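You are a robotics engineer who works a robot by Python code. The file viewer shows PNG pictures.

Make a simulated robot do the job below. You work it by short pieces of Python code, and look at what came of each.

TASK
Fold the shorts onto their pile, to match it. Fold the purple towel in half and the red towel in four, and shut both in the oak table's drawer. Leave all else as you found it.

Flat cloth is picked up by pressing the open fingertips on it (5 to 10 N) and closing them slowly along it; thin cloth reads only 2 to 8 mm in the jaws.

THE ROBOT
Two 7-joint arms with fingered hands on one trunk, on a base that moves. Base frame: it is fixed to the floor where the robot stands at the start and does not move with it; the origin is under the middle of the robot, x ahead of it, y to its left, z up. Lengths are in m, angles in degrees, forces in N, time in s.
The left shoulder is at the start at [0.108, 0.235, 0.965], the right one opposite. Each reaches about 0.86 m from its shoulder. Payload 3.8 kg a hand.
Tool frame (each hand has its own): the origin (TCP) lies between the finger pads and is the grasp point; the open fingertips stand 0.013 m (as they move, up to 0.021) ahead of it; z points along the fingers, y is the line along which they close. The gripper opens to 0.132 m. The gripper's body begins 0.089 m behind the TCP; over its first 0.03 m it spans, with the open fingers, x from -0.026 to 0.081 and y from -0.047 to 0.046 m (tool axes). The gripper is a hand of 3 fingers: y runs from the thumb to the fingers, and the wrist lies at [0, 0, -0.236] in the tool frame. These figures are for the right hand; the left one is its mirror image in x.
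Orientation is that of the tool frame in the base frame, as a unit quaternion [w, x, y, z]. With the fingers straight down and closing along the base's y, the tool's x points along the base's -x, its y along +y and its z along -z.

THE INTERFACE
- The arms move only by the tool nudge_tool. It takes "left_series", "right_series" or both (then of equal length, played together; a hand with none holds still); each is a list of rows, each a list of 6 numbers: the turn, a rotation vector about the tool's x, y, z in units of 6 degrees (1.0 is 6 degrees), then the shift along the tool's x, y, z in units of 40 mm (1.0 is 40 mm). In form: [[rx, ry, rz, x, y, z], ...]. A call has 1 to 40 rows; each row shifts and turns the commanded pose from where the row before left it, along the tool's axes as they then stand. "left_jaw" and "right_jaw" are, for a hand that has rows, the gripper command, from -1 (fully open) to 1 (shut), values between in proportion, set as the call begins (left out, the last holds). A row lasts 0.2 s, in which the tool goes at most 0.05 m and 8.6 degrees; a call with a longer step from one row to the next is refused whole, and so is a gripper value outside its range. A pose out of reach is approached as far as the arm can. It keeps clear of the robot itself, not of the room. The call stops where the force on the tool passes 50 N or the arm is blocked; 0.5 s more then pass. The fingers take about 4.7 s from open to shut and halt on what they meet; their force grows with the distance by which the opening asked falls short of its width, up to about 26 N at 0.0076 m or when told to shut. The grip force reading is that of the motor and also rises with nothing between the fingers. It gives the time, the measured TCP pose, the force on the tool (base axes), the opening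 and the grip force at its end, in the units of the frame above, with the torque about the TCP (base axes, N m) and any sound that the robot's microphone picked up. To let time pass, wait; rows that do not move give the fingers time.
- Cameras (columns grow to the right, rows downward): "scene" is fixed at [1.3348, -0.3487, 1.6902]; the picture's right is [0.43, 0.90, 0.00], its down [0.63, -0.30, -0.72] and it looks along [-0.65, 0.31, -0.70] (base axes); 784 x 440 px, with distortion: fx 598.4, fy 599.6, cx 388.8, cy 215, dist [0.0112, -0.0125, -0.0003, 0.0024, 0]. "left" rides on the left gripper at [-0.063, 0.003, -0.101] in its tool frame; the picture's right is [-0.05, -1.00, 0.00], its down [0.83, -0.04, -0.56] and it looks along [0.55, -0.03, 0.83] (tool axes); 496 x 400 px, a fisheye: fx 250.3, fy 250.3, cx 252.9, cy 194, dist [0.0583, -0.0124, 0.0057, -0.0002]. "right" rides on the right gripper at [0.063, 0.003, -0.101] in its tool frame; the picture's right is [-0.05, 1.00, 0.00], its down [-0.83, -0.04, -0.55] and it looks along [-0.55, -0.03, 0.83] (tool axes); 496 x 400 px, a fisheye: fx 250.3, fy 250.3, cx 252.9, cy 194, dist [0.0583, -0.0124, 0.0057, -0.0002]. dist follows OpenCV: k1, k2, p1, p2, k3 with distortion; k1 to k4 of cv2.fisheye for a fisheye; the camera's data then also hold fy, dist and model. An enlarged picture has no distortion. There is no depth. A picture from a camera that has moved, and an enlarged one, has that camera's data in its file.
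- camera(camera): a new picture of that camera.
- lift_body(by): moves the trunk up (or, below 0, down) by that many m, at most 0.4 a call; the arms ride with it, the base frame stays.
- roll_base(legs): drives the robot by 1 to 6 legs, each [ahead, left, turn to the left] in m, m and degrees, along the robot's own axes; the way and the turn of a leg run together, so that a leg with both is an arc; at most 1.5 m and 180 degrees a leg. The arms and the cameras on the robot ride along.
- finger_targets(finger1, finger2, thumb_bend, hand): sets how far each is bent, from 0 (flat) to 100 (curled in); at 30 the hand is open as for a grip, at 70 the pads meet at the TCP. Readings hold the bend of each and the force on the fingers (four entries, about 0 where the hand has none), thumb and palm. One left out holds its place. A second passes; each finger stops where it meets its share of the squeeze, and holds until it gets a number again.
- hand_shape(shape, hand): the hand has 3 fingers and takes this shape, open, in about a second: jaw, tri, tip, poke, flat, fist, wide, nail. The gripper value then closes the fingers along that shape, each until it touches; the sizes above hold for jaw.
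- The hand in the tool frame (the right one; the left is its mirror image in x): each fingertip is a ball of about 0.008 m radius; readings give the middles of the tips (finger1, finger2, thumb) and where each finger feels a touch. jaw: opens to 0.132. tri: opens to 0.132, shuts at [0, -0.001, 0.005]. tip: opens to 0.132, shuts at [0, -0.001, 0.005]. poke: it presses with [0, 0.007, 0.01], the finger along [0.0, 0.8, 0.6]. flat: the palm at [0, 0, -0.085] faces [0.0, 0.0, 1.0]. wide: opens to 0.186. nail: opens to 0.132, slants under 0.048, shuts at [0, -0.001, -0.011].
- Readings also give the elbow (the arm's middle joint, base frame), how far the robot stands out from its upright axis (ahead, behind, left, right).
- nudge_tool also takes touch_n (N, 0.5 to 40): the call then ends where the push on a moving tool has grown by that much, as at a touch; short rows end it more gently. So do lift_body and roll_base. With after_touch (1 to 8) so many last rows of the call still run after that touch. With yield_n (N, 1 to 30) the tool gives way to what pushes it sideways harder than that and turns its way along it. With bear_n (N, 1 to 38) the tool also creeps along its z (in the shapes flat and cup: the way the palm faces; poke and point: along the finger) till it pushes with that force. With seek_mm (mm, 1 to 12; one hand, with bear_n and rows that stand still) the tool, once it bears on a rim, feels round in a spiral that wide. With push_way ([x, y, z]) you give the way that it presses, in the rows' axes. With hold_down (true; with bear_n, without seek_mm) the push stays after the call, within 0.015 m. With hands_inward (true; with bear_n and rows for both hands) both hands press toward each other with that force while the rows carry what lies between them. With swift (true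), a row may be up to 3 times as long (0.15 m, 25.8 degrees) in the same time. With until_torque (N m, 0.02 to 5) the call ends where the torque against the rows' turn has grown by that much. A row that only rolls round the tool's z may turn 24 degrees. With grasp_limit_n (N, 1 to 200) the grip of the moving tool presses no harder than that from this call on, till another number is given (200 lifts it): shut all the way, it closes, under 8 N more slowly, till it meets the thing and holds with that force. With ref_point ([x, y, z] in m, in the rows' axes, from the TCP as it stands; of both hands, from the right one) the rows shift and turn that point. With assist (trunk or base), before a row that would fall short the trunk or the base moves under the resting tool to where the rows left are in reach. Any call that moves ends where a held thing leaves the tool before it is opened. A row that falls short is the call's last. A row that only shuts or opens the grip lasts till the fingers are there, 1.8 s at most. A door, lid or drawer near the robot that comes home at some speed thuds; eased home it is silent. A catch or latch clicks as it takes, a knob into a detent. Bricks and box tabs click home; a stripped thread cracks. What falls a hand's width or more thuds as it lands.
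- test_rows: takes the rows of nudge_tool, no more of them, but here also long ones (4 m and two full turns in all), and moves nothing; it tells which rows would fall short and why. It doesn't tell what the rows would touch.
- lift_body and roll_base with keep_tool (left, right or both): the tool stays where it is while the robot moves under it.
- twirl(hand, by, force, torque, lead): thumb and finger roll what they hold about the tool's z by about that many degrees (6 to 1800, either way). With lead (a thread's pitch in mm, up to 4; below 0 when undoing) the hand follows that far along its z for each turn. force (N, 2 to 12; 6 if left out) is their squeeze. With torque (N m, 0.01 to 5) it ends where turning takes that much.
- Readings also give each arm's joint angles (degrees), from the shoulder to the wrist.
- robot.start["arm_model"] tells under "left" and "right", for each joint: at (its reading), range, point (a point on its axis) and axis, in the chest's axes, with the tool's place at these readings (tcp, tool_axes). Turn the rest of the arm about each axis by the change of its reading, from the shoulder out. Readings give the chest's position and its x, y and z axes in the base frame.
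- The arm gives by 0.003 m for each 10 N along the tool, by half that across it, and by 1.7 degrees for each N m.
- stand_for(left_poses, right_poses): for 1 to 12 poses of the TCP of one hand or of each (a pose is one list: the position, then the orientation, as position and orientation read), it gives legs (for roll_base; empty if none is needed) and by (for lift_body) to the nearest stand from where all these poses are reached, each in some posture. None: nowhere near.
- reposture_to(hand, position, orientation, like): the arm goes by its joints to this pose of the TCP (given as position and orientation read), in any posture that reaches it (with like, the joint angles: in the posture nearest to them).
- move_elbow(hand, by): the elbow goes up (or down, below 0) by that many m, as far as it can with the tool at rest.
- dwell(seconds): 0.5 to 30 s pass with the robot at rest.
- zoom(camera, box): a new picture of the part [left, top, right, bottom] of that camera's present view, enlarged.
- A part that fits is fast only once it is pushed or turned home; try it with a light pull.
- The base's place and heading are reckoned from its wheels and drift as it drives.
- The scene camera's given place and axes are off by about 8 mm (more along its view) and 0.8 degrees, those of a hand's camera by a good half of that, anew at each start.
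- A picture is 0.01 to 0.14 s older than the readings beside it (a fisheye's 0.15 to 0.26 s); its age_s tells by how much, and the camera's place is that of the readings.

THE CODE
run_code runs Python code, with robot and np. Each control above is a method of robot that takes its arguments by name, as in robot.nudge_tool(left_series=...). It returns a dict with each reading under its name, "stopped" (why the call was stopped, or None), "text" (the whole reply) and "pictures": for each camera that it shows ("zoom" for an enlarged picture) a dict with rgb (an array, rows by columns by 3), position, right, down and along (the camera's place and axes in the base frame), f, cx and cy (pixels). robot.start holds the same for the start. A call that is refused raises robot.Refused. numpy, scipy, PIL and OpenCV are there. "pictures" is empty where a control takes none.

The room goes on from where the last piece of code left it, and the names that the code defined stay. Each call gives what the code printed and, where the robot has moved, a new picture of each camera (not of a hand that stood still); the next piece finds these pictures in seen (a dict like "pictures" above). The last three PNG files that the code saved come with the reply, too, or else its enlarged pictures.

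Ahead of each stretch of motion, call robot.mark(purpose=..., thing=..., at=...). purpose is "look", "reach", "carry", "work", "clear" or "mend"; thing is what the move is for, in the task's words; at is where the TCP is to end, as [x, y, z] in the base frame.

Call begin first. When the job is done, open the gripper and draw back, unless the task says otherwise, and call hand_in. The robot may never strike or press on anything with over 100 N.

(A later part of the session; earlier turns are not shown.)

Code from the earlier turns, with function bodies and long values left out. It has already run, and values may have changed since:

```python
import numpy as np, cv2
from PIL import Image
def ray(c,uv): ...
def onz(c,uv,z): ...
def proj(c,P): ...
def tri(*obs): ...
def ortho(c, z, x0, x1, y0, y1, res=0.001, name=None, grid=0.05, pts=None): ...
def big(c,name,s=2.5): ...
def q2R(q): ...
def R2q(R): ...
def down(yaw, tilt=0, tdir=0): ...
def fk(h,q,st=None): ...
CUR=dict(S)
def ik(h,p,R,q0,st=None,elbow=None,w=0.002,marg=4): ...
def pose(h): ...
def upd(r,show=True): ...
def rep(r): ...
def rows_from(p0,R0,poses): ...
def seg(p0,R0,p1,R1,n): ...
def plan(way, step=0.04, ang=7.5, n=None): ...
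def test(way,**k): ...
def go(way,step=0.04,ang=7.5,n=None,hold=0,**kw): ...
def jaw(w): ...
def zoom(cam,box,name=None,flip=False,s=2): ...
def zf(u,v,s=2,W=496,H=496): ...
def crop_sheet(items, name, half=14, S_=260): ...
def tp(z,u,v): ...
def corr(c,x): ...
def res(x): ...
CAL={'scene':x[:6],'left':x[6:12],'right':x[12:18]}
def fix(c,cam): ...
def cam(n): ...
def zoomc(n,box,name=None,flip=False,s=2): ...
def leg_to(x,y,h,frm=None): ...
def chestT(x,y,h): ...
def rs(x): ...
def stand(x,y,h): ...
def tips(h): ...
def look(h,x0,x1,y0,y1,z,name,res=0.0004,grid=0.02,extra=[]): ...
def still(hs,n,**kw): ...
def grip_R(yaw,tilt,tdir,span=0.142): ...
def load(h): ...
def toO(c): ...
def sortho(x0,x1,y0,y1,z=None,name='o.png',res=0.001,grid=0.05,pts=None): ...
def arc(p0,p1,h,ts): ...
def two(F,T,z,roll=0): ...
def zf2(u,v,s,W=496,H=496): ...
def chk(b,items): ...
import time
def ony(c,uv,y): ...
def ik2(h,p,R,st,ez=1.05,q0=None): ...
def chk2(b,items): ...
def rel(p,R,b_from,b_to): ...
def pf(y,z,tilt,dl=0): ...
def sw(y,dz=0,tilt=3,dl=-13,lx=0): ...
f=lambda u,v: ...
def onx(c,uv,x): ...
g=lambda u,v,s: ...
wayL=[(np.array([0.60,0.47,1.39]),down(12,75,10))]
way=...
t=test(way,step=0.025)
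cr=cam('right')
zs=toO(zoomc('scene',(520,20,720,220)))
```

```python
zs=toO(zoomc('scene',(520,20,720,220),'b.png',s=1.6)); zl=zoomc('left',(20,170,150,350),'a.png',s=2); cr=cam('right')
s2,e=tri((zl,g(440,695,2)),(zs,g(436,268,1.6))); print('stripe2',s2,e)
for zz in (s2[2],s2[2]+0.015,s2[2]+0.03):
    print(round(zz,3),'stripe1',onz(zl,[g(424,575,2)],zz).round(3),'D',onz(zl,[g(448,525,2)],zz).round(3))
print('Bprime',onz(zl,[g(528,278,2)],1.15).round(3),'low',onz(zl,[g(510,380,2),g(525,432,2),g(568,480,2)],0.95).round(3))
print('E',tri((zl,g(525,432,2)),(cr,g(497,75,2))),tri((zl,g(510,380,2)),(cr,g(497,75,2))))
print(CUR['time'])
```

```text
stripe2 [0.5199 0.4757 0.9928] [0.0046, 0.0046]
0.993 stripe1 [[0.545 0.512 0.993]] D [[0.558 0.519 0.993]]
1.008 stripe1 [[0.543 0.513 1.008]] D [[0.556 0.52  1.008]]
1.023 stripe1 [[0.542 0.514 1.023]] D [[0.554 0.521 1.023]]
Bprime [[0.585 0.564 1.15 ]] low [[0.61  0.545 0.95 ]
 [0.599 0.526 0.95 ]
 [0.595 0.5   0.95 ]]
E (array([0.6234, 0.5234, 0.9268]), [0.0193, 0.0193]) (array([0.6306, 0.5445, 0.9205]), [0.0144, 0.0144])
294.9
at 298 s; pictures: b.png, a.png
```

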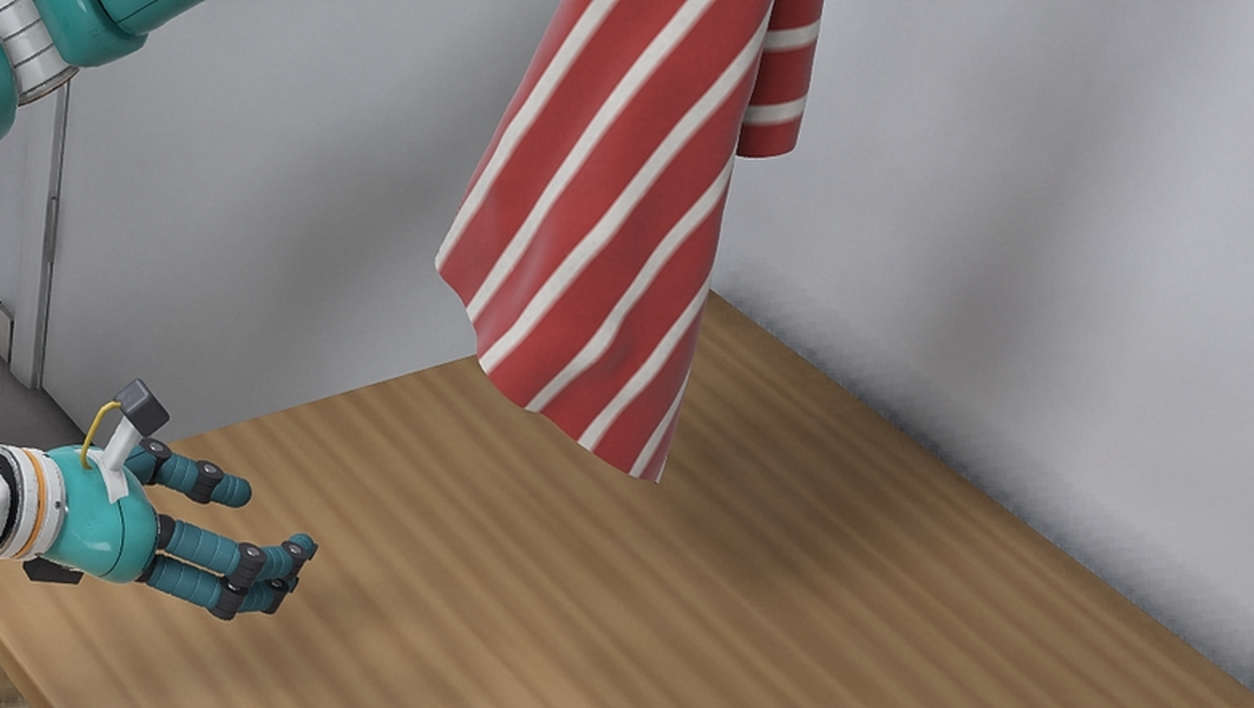

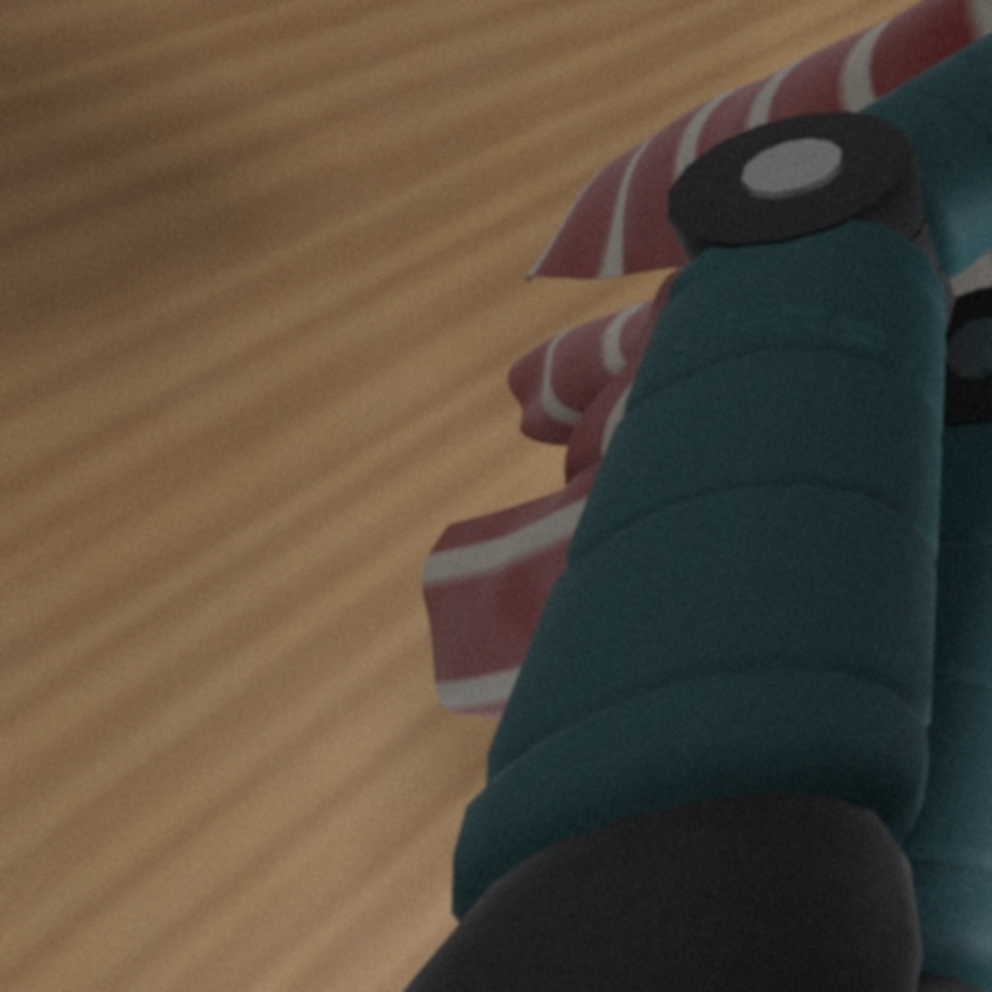

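```python
robot.mark(purpose='work',thing='red towel',at=[0.62,0.49,1.315])
r=upd(robot.lift_body(by=0.17,keep_tool='both'))
way={'left':[(np.array([0.62,0.50,1.32]),down(150,28,10))],
     'right':[(np.array([0.575,0.30,0.955]),down(-25,82,65))]}
t=test(way,step=0.02)
if 'every row' in t['text']:
    go(way,step=0.02,ang=5,hold=8)
    zs=toO(zoomc('scene',(520,20,720,220),'b.png',s=1.6))
    big(cam('right'),'a.png',2); big(cam('left'),'c.png',2)
```

```text
t 301.2 stopped=None base=[0.1073, 0.1632, 24.4] chest=[0.1251, 0.1678, 1.1328]
 l p=[0.6004, 0.5107, 1.3884] F=[-0.2, -0.2, -0.2] w=0.0 g=25.9 q=[110.9, 52.8, -24.9, 101.7, -131.2, 92.1, 1.7] el=[0.275, 0.6391, 1.2239]
 r p=[0.6149, 0.2893, 0.929] F=[0.3, 0.5, -0.3] w=0.0507 g=0.1 q=[70.5, 78.1, -69.4, 120.2, 36.3, -4.2, 130.5] el=[0.5312, -0.209, 1.1038]
 extra {'stops so far': 2}
every row is in reach
left fingertips at the last pose, as now bent (base frame): [[0.615, 0.517, 1.318], [0.613, 0.494, 1.309], [0.62, 0.501, 1.319]]
right fingertips at the last pose, as now bent (base frame): [[0.607, 0.293, 0.967], [0.606, 0.289, 0.944], [0.546, 0.318, 0.956]]
t 304.9 stopped=None base=[0.1073, 0.1632, 24.4] chest=[0.1246, 0.1675, 1.1343]
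 l p=[0.6193, 0.4994, 1.3214] F=[-0.1, -0.1, -0.1] w=0.0 g=26.2 q=[135.9, 42.2, -53.9, 51.4, -97.9, 107.1, -13.5] el=[0.2979, 0.5461, 1.3291]
 r p=[0.5747, 0.3006, 0.9561] F=[0.7, 0.5, 0.0] w=0.0507 g=0.1 q=[35.0, 54.1, -34.6, 134.9, 3.0, -33.3, 139.9] el=[0.4539, -0.2051, 0.9351]
 extra {'left_mean force': [-0.13, -0.04, -0.09], 'right_mean force': [0.53, 0.49, -0.06], "left joints allow a turn about the tool's z of": [150.0, -180.0], "right joints allow a turn about the tool's z of": [110.0, -360.0], 'stops so far': 2}
at 306 s; pictures: scene, right, left, b.png, a.png, c.png
```

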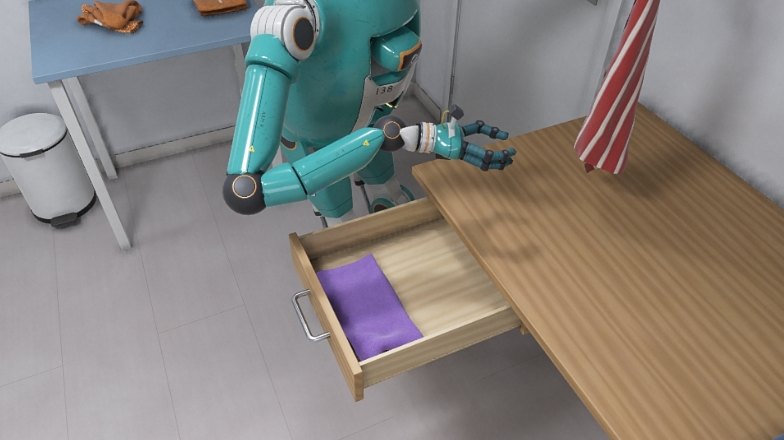

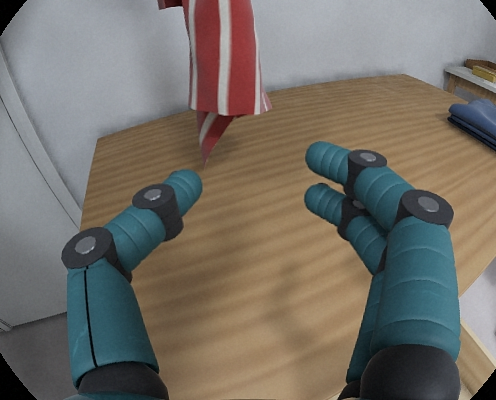

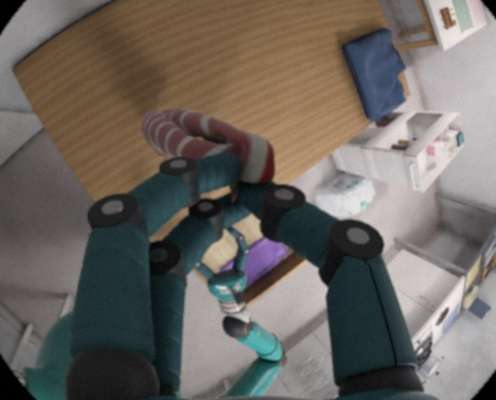

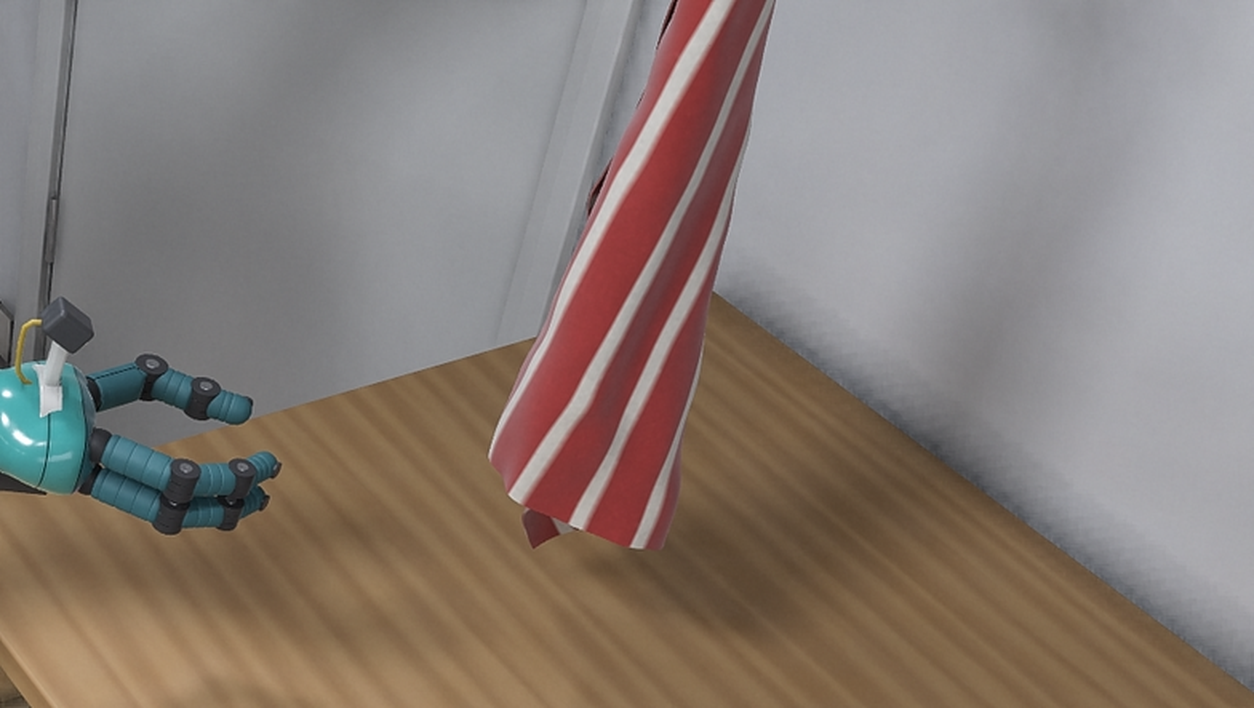

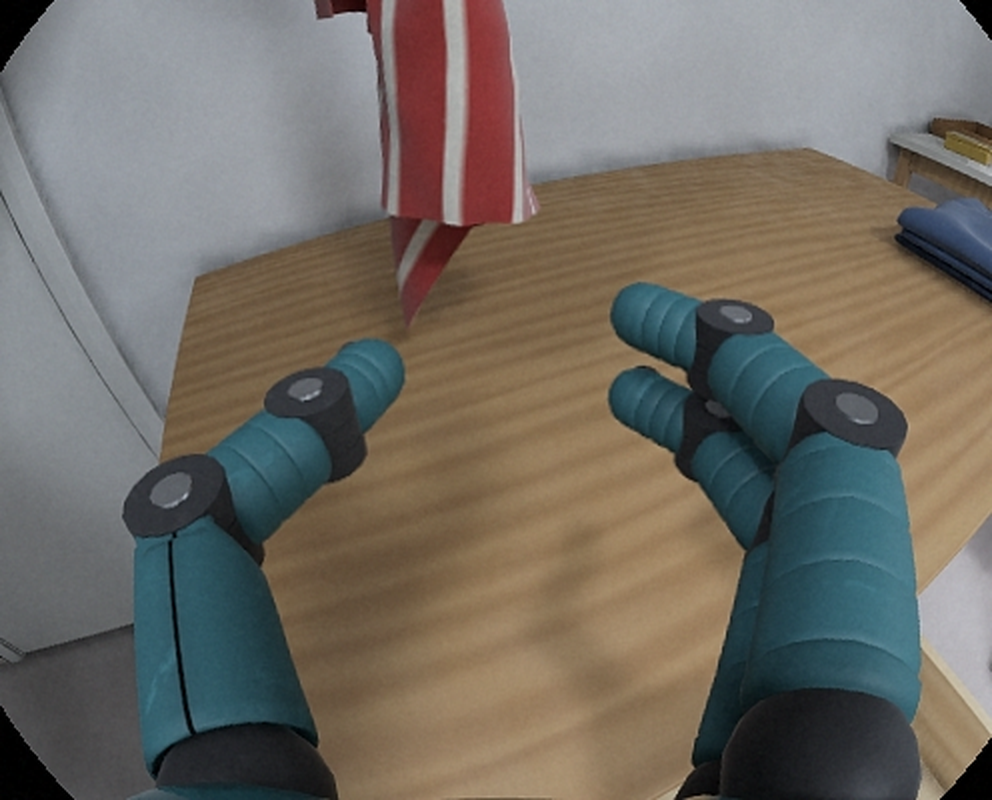

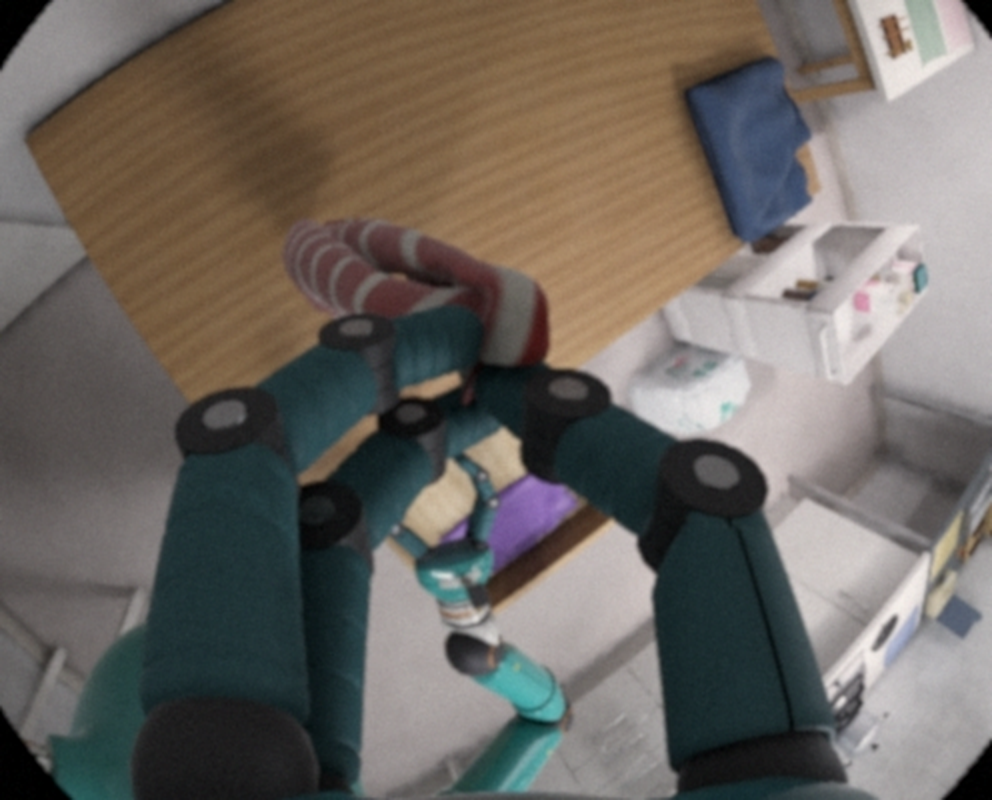

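```python
zr=zoomc('right',(160,50,290,180),'a.png',s=2)
zs=toO(zoomc('scene',(562,115,642,180),'b.png',s=1.5))
```

```text
at 307 s; pictures: a.png, b.png
```

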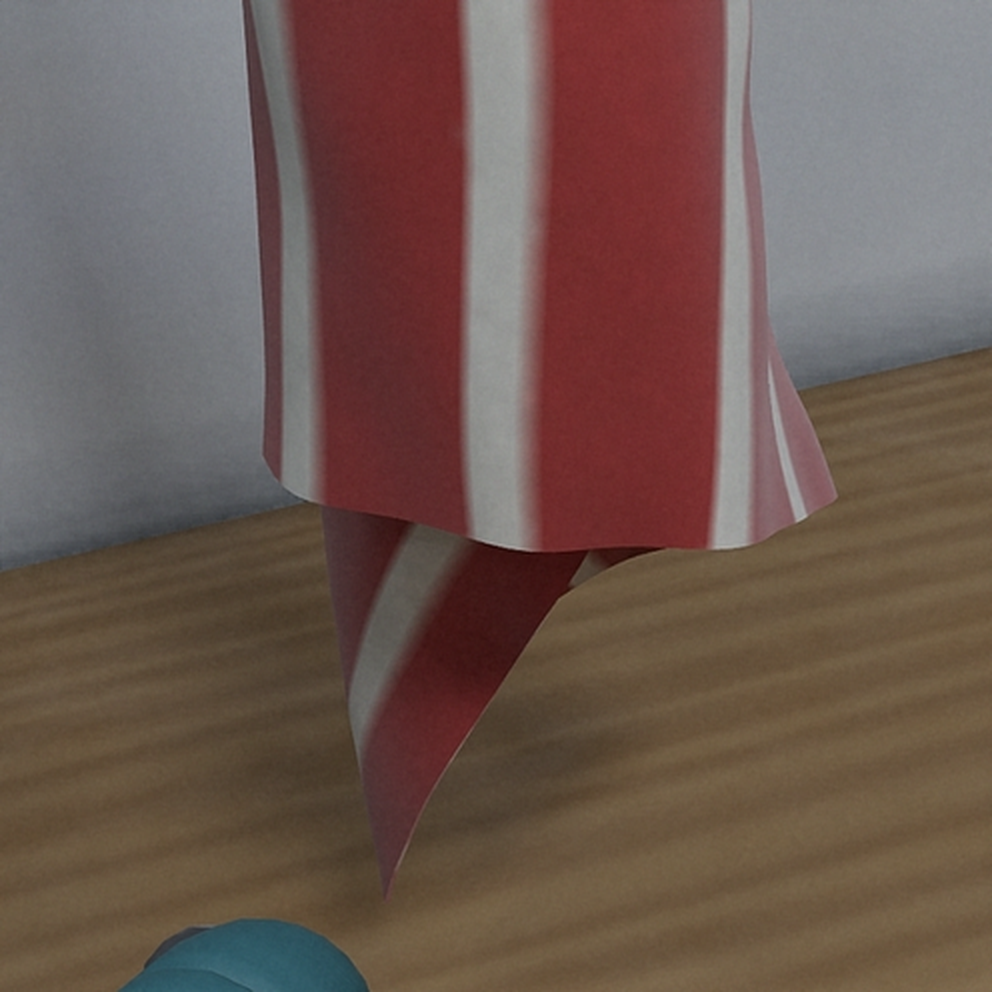

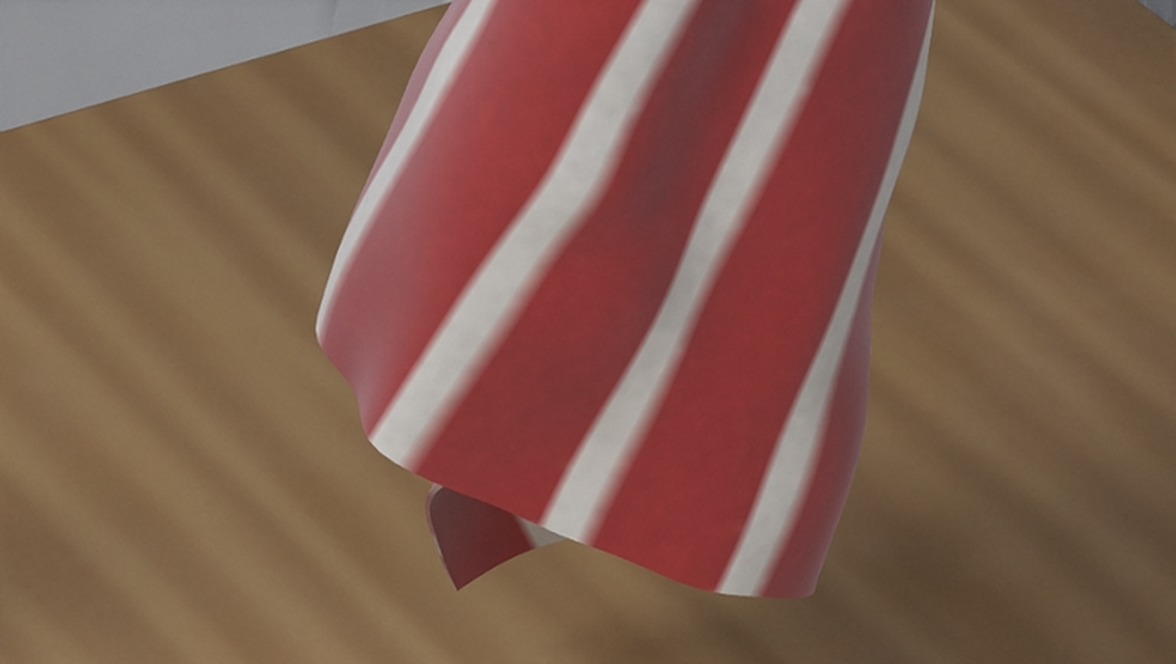

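```python
R_=[(300,495),(505,548),(735,547),(800,518)]; S_=[(320,340),(390,455),(565,533),(742,595)]
for i,a in enumerate(R_):
    print(i+1,[ (tri((zr,g(*a,2)),(zs,g(*b,1.5)))[0].round(3).tolist(),tri((zr,g(*a,2)),(zs,g(*b,1.5)))[1][0]) for b in S_])
print('E',tri((zr,g(386,898,2)),(zs,g(458,590,1.5))))
print(zr['position'])
```

```text
1 [([0.592, 0.476, 0.926], 0.0187), ([0.601, 0.494, 0.909], 0.0297), ([0.612, 0.54, 0.887], 0.0356), ([0.622, 0.589, 0.865], 0.0399)]
2 [([0.612, 0.457, 0.929], 0.006), ([0.622, 0.476, 0.912], 0.0156), ([0.636, 0.518, 0.89], 0.019), ([0.649, 0.563, 0.87], 0.0208)]
3 [([0.635, 0.431, 0.942], 0.0036), ([0.647, 0.448, 0.926], 0.0048), ([0.664, 0.485, 0.907], 0.0063), ([0.681, 0.523, 0.889], 0.0063)]
4 [([0.641, 0.424, 0.948], 0.0044), ([0.654, 0.44, 0.932], 0.0038), ([0.672, 0.475, 0.915], 0.0052), ([0.69, 0.511, 0.899], 0.0051)]
E (array([0.5935, 0.5431, 0.8168]), [0.0055, 0.0055])
[0.54019766 0.21605325 1.0384428 ]
at 307 s; pictures: none, as the robot has not moved
```

```python
way={'left':[(np.array([0.62,0.50,1.325]),down(230,26,10))]}
t=test(way,ang=5)
if 'every row' in t['text']:
    go(way,ang=5,hold=8)
    time.sleep(2)
    zs=toO(zoomc('scene',(550,80,670,190),'b.png',s=1.6))
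    zr=zoomc('right',(140,10,310,180),'a.png',s=2)
```

```text
every row is in reach
left fingertips at the last pose, as now bent (base frame): [[0.604, 0.498, 1.315], [0.627, 0.488, 1.32], [0.62, 0.5, 1.322]]
t 311.8 stopped=None base=[0.1073, 0.1632, 24.4] chest=[0.1245, 0.1675, 1.1346]
 l p=[0.6201, 0.5002, 1.3251] F=[0.0, 0.1, 0.0] w=0.0 g=26.3 q=[138.4, 40.3, -56.8, 45.2, -96.2, 107.6, 63.5] el=[0.2991, 0.531, 1.339]
 r p=[0.5748, 0.3006, 0.9562] F=[0.6, 0.5, 0.1] w=0.0507 g=0.1 q=[35.0, 54.1, -34.7, 134.9, 3.0, -33.2, 139.9] el=[0.4541, -0.205, 0.9359]
 extra {'left_mean force': [-0.26, 0.0, -0.15], 'right_mean force': [0.55, 0.45, -0.02], "left joints allow a turn about the tool's z of": [230.0, -110.0], 'stops so far': 2}
at 314 s; pictures: scene, left, b.png, a.png
```

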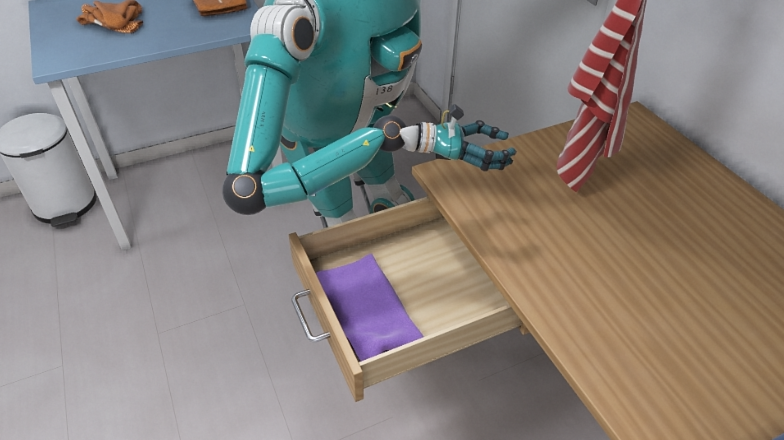

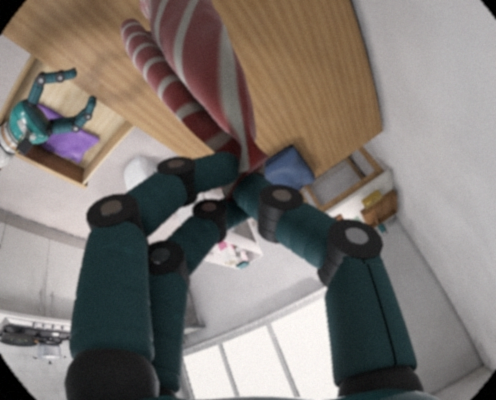

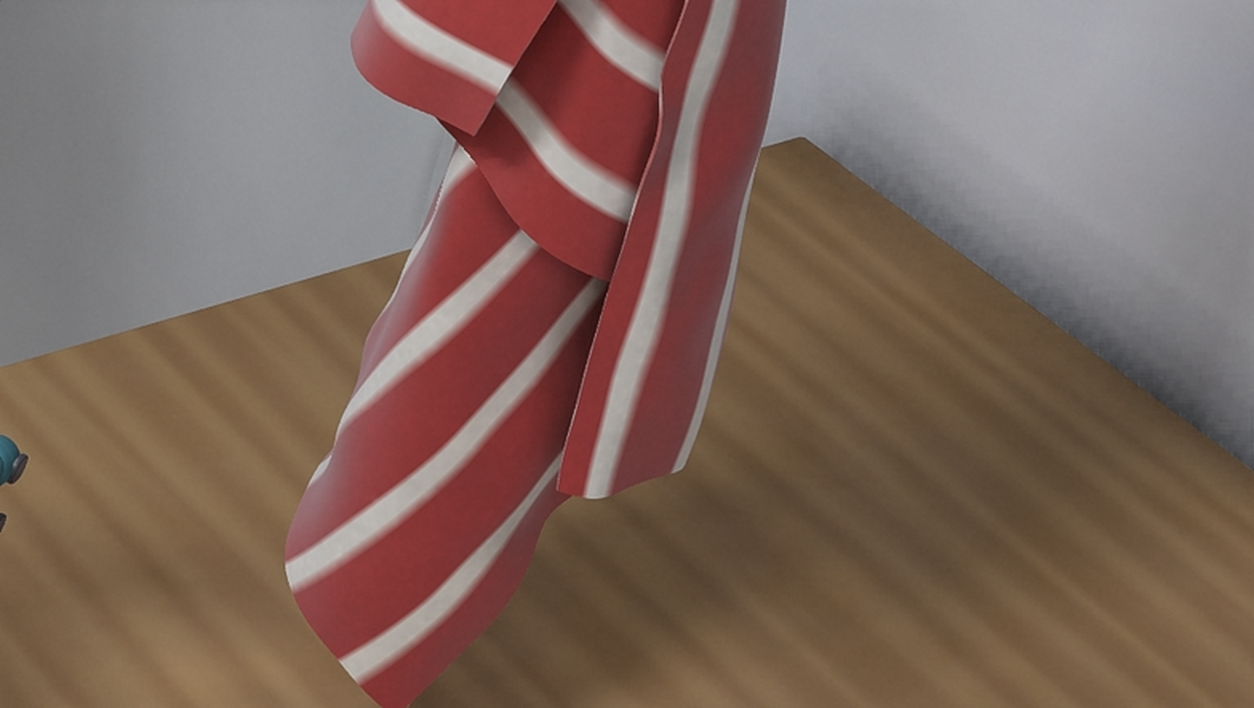

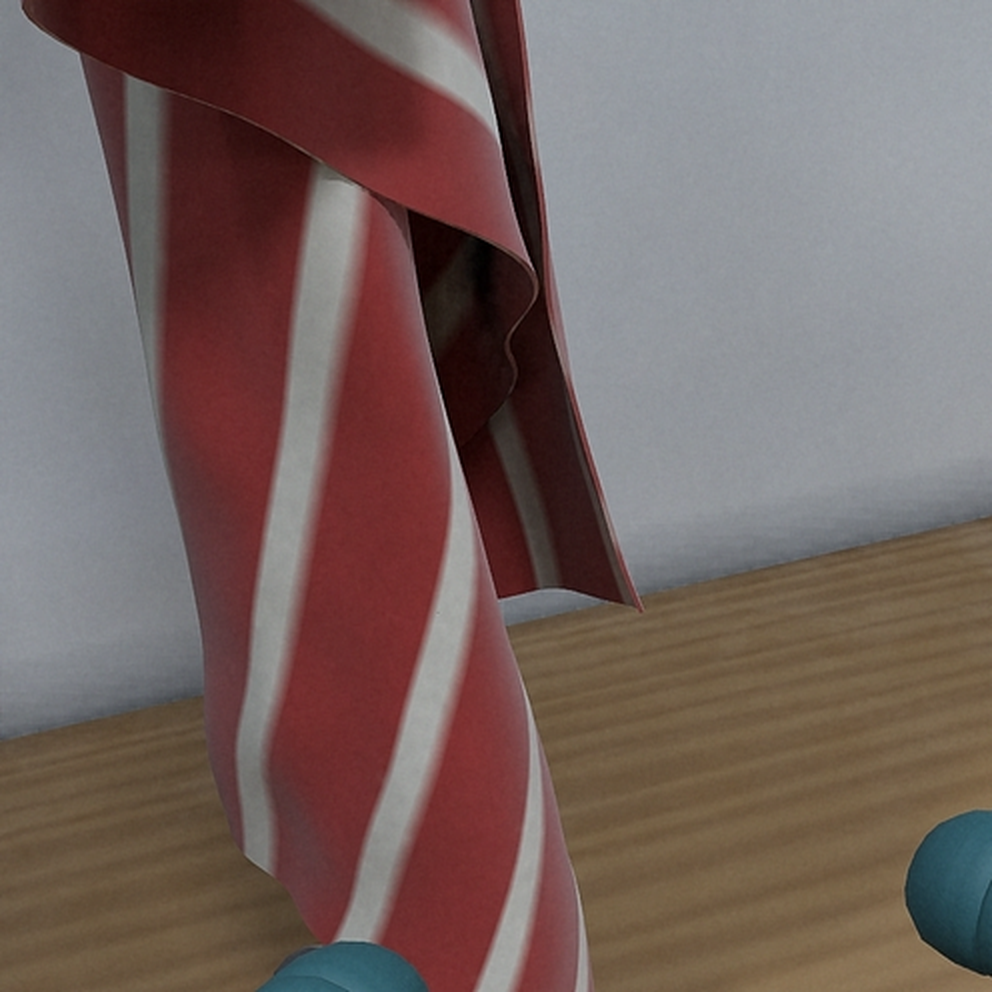

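```python
zs=toO(zoomc('scene',(550,80,670,190),'b.png',s=1.6))
zr=zoomc('right',(140,10,310,180),'a.png',s=2)
print('D',tri((zr,g(642,610,2)),(zs,g(558,490,1.6))))
print('s1',tri((zr,g(630,605,2)),(zs,g(595,498,1.6))))
print('s2',tri((zr,g(548,586,2)),(zs,g(678,471,1.6))))
zz=toO(zoomc('scene',(440,95,540,185),'c.png',s=1.5))
for p in tips('right'): print(p.round(4),((proj(zz,[p])[0]+.5)*1.5).round())
```

```text
D (array([0.6539, 0.4844, 0.9294]), [0.0064, 0.0064])
s1 (array([0.6571, 0.4988, 0.9248]), [0.0075, 0.0075])
s2 (array([0.6498, 0.5424, 0.9179]), [0.0089, 0.0089])
[0.6067 0.2939 0.9678] [764. 411.]
[0.6063 0.2896 0.943 ] [736. 487.]
[0.5449 0.3175 0.9553] [700. 303.]
at 316 s; pictures: b.png, a.png, c.png
```

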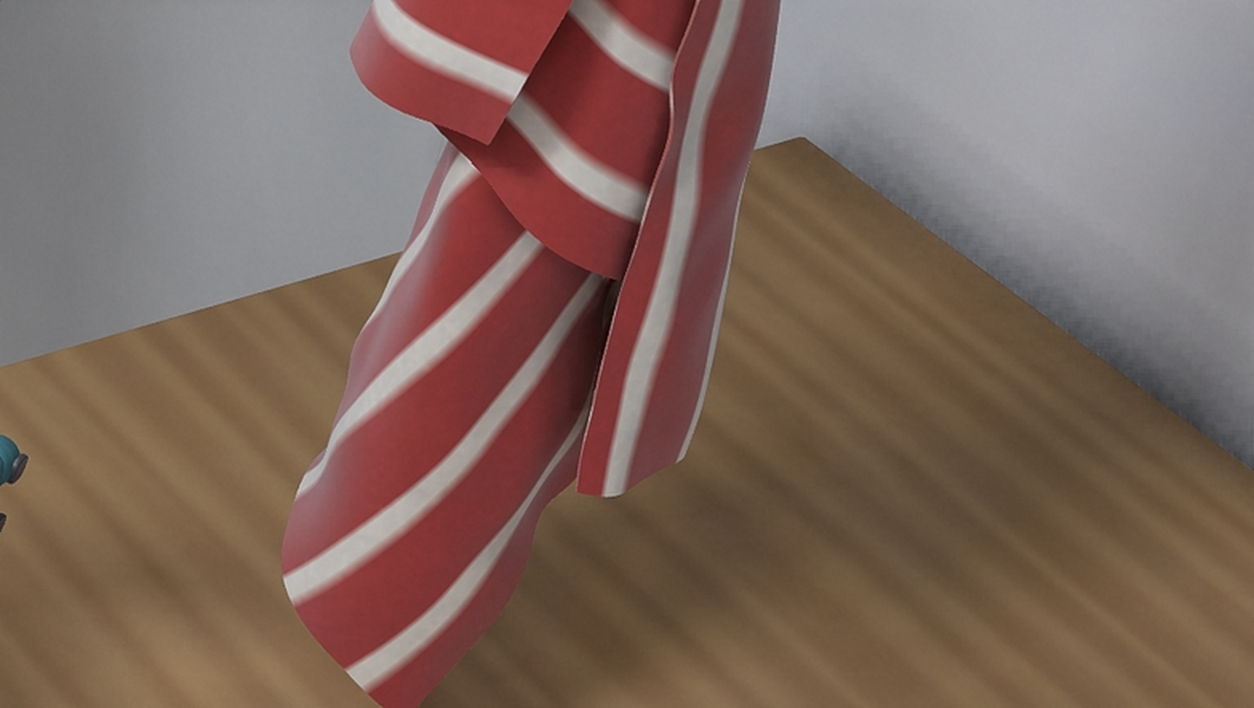

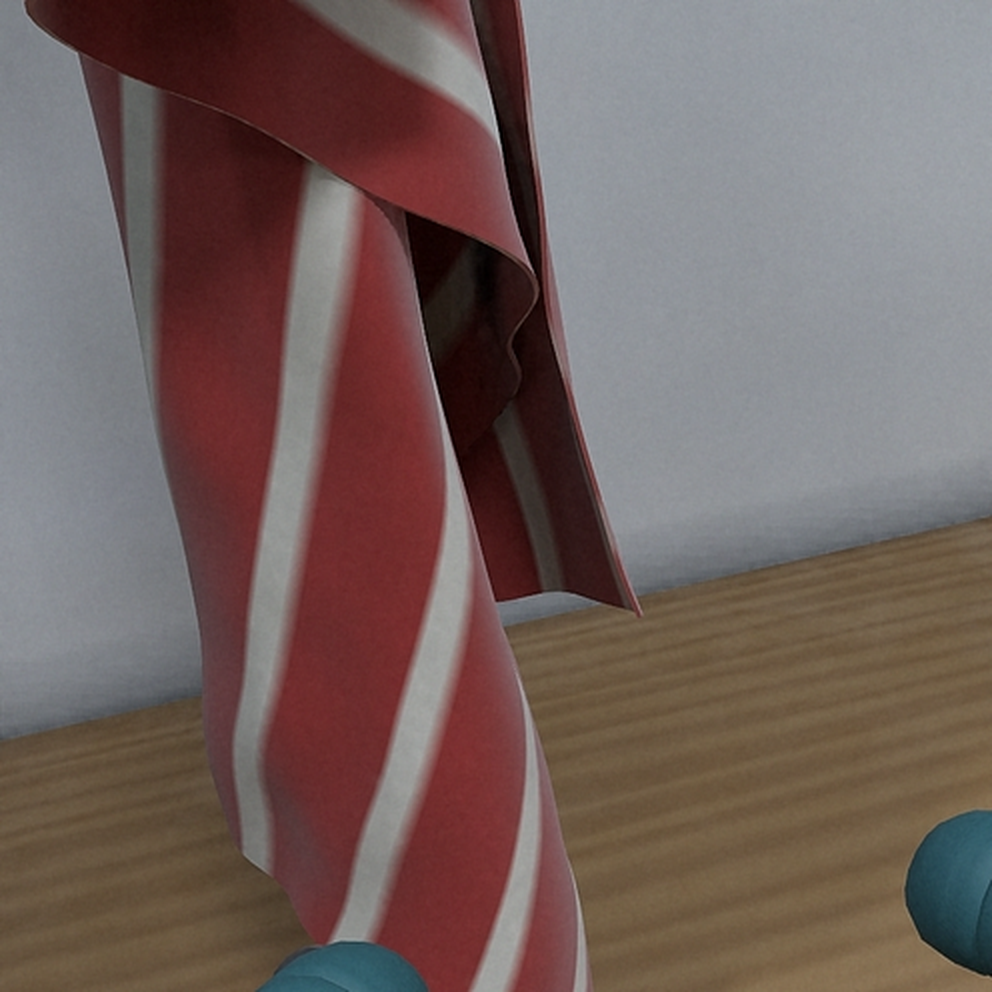

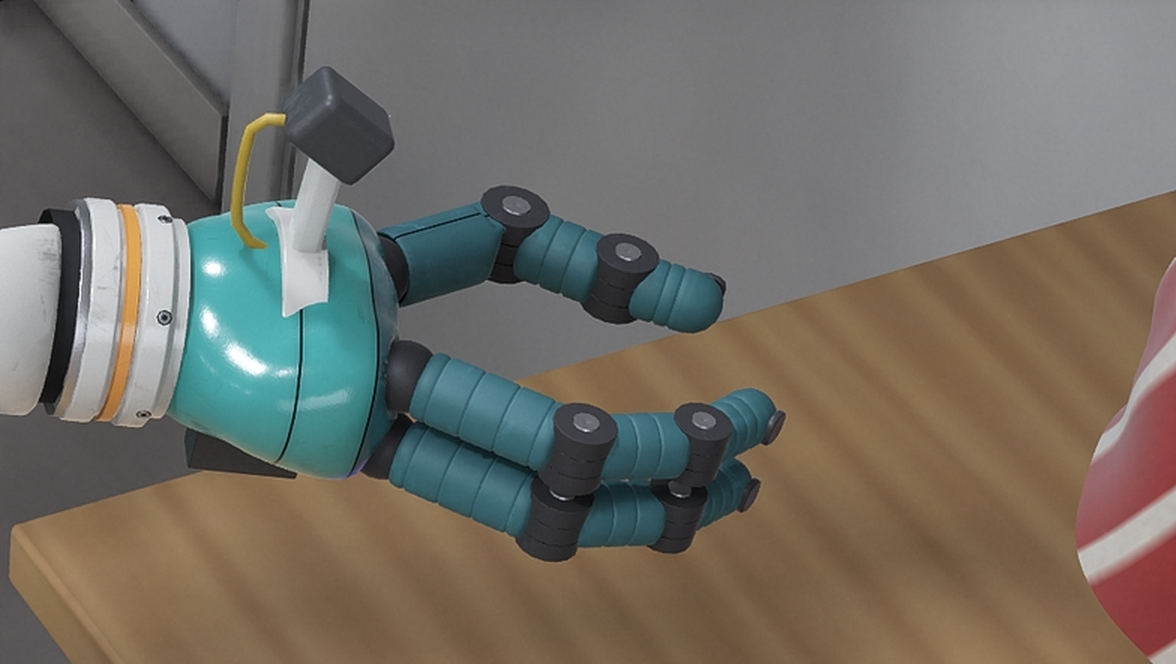

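```python
az=110; u=np.array([np.cos(np.radians(az)),np.sin(np.radians(az)),0]); G=np.array([0.654,0.503,0.954]); RG=down(az-90,84,az)
way={'right':[(np.array([0.66,0.37,0.96]),down(5,84,95)),(G-0.07*u+[0,0,0.006],RG)]}
t=test({'right':way['right']+[(G,RG)]},step=0.025)
if 'every row' in t['text']:
    robot.mark(purpose='reach',thing='red towel',at=G.tolist())
    go(way,step=0.022,right_jaw=jaw(0.032),hold=2)
    time.sleep(1.5)
    zs=toO(zoomc('scene',(550,90,670,200),'b.png',s=1.6))
    zr=zoomc('right',(150,20,370,240),'a.png',s=2)
```

```text
every row is in reach
right fingertips at the last pose, as now bent (base frame): [[0.683, 0.519, 0.966], [0.685, 0.517, 0.942], [0.622, 0.494, 0.954]]
t 318.6 stopped=None base=[0.1073, 0.1631, 24.4] chest=[0.1245, 0.1671, 1.1346]
 l p=[0.6198, 0.5002, 1.3254] F=[-0.1, 0.0, -0.5] w=0.0 g=26.4 q=[138.4, 40.3, -56.8, 45.0, -96.2, 107.6, 63.3] el=[0.2991, 0.531, 1.339]
 r p=[0.6791, 0.4364, 0.9605] F=[0.7, 0.4, 0.1] w=0.0312 g=0.1 q=[93.1, 42.8, -88.6, 55.5, 13.8, 54.1, 158.1] el=[0.5799, 0.0, 1.0891]
 extra {'left_mean force': [-0.26, -0.04, -0.29], 'right_mean force': [0.82, 0.38, -0.1], "right joints allow a turn about the tool's z of": [20.0, -360.0], 'stops so far': 2}
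at 319 s; pictures: scene, right, b.png, a.png
```

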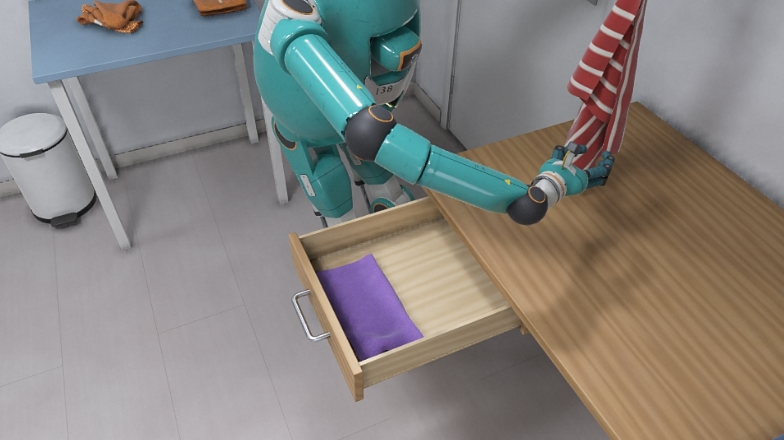

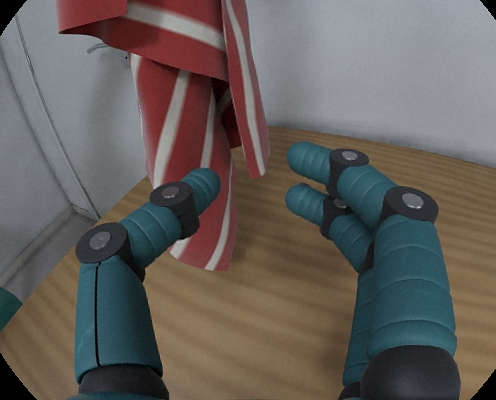

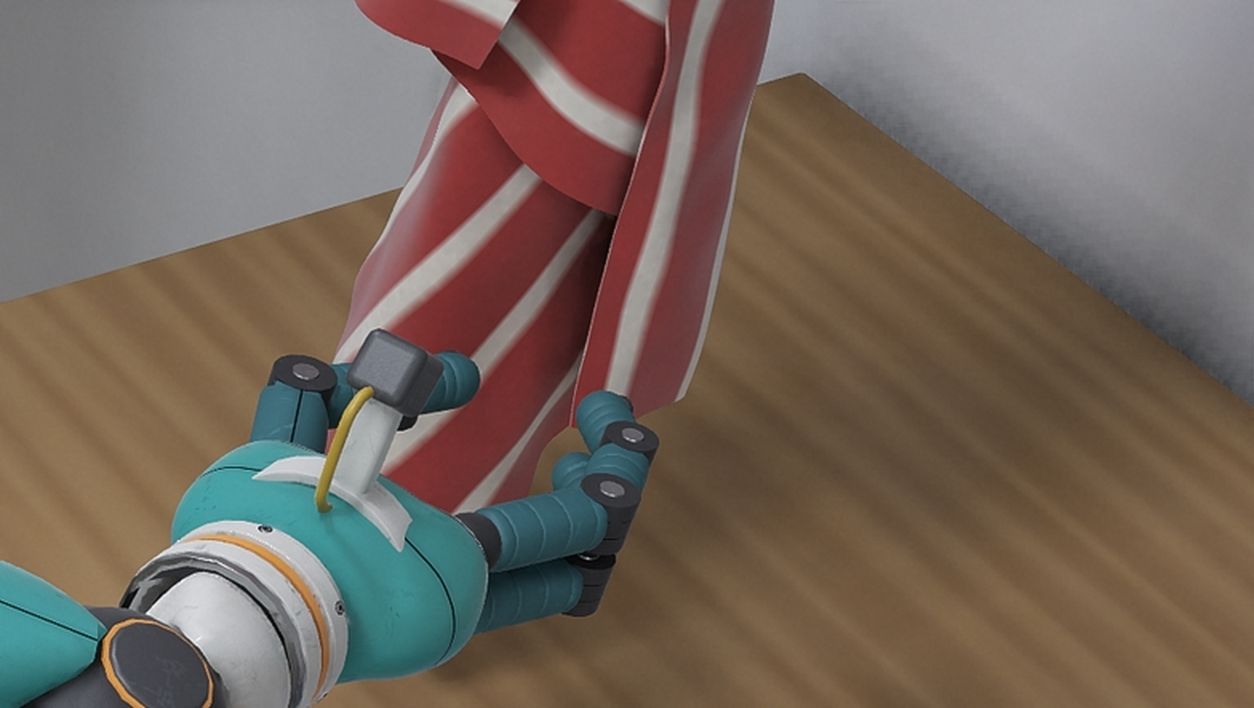

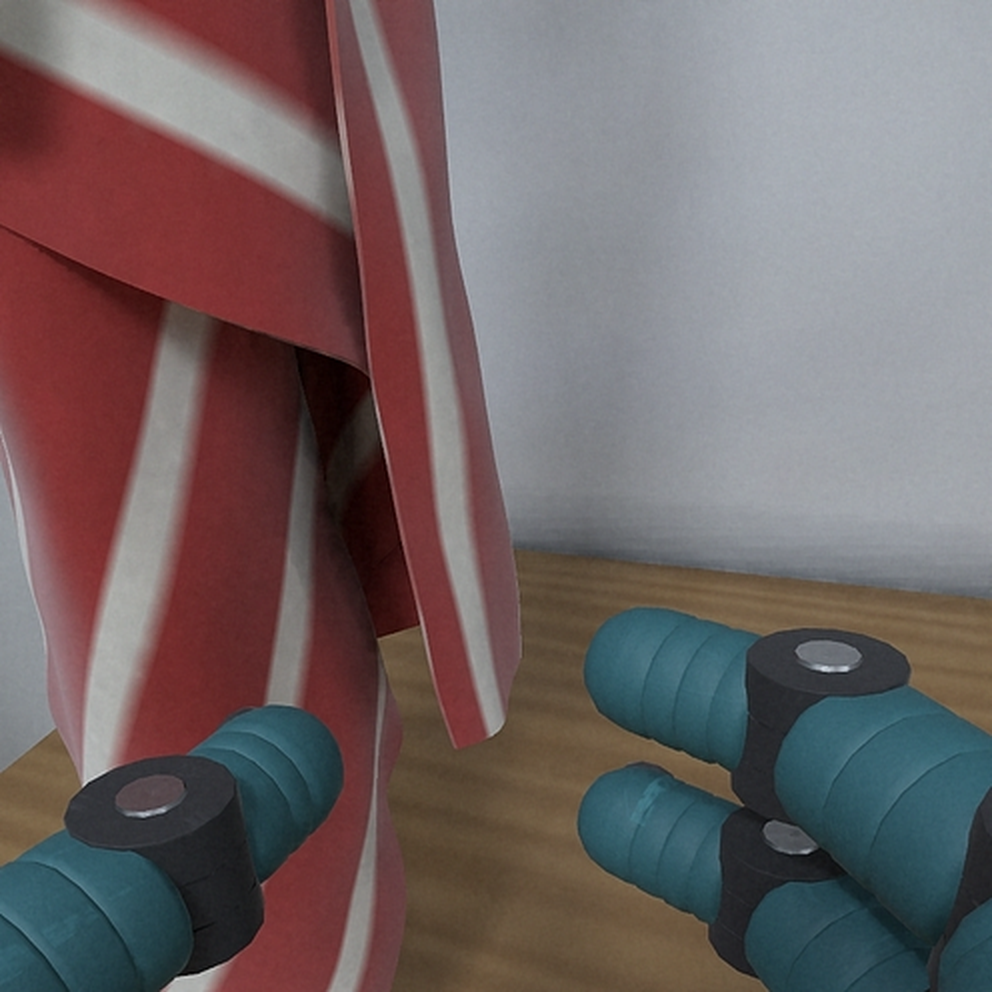

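```python
D,e=tri((zr,g(455,748,2)),(zs,g(570,428,1.6))); print(D,e)
p,R=pose('right'); print('D in tool',R.inv().apply(D-p).round(4))
# on the hand camera's ray
d=ray(zr,[g(455,748,2)])[0]; o=np.array(zr['position']); Dr=o+d*np.dot(D-o,d); print(Dr.round(4),R.inv().apply(Dr-p).round(4))
for q in tips('right'): print(((proj(zr,[q])[0]+.5)*2).round(),((proj(zs,[q])[0]+.5)*1.6).round())
print('s1',tri((zr,g(497,733,2)),(zs,g(612,432,1.6))),'edge up',tri((zr,g(370,375,2)),(zs,g(617,215,1.6))))
```

```text
[0.6573 0.4866 0.9278] [0.0046, 0.0046]
D in tool [-0.0269 -0.0034  0.0577]
[0.6559 0.489  0.9316] [-0.0229 -0.0039  0.06  ]
[638. 721.] [608. 409.]
[630. 859.] [588. 471.]
[286. 809.] [458. 374.]
s1 (array([0.661 , 0.5019, 0.9228]), [0.004, 0.004]) edge up (array([0.6496, 0.4844, 1.0027]), [0.0015, 0.0015])
at 319 s; pictures: none, as the robot has not moved
```

```python
raw=robot.camera(camera='right')['pictures']['right']; cc=fix(raw,'right')
print('raw',proj(raw,tips('right')).round(1).tolist(),'cal',proj(cc,tips('right')).round(1).tolist()); print(CAL)
im=raw['rgb'][120:240,150:370]; im=cv2.resize(im,None,fx=5,fy=5,interpolation=cv2.INTER_CUBIC)
for c,col in((raw,(255,255,0)),(cc,(0,255,0))):
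    for uv in proj(c,tips('right')): cv2.circle(im,tuple(int(v) for v in (uv-[150,120]+.5)*5),4,col,-1)
Image.fromarray(im).save('c.png')
p,R=pose('right'); G=p+R.apply([-0.007,0.001,0.074])
way={'right':[(p+R.apply([-0.007,-0.002,0.045]),R),(G,R)]}
t=test(way,step=0.012)
if 'every row' in t['text']:
    go(way,step=0.012,hold=1)
    zoom('right',(150,20,370,240),'a.png',s=2); zoom('scene',(550,90,670,200),'b.png',s=1.6)
```

```text
raw [[302.1, 159.1], [299.8, 198.7], [202.9, 184.8]] cal [[301.3, 171.9], [299.2, 209.3], [205.5, 195.9]]
{'scene': array([ 8.76681384e-03,  5.38059303e-05, -7.54345552e-03,  2.66985101e-03,
       -1.13806050e-03, -8.54304218e-03]), 'left': array([-0.01724663, -0.01559714,  0.00479123, -0.00483116, -0.00112944,
       -0.00456125]), 'right': array([ 0.00949678, -0.01160772, -0.00453697,  0.00103484, -0.00437894,
       -0.00442619])}
every row is in reach
right fingertips at the last pose, as now bent (base frame): [[0.675, 0.52, 0.957], [0.675, 0.517, 0.933], [0.63, 0.501, 0.945]]
t 321.0 stopped=None base=[0.1073, 0.1632, 24.4] chest=[0.1245, 0.1676, 1.1346]
 l p=[0.6198, 0.5008, 1.3253] F=[-0.1, -0.1, -0.2] w=0.0 g=26.3 q=[138.4, 40.3, -56.8, 45.0, -96.2, 107.6, 63.3] el=[0.2991, 0.531, 1.339]
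 r p=[0.6546, 0.5065, 0.9455] F=[0.3, 0.3, 0.0] w=0.0312 g=0.1 q=[94.0, 31.3, -88.2, 46.4, 13.6, 51.5, 158.3] el=[0.5652, 0.061, 1.0718]
 extra {"right joints allow a turn about the tool's z of": [20.0, -360.0], 'stops so far': 2}
at 321 s; pictures: scene, right, c.png, a.png, b.png
```

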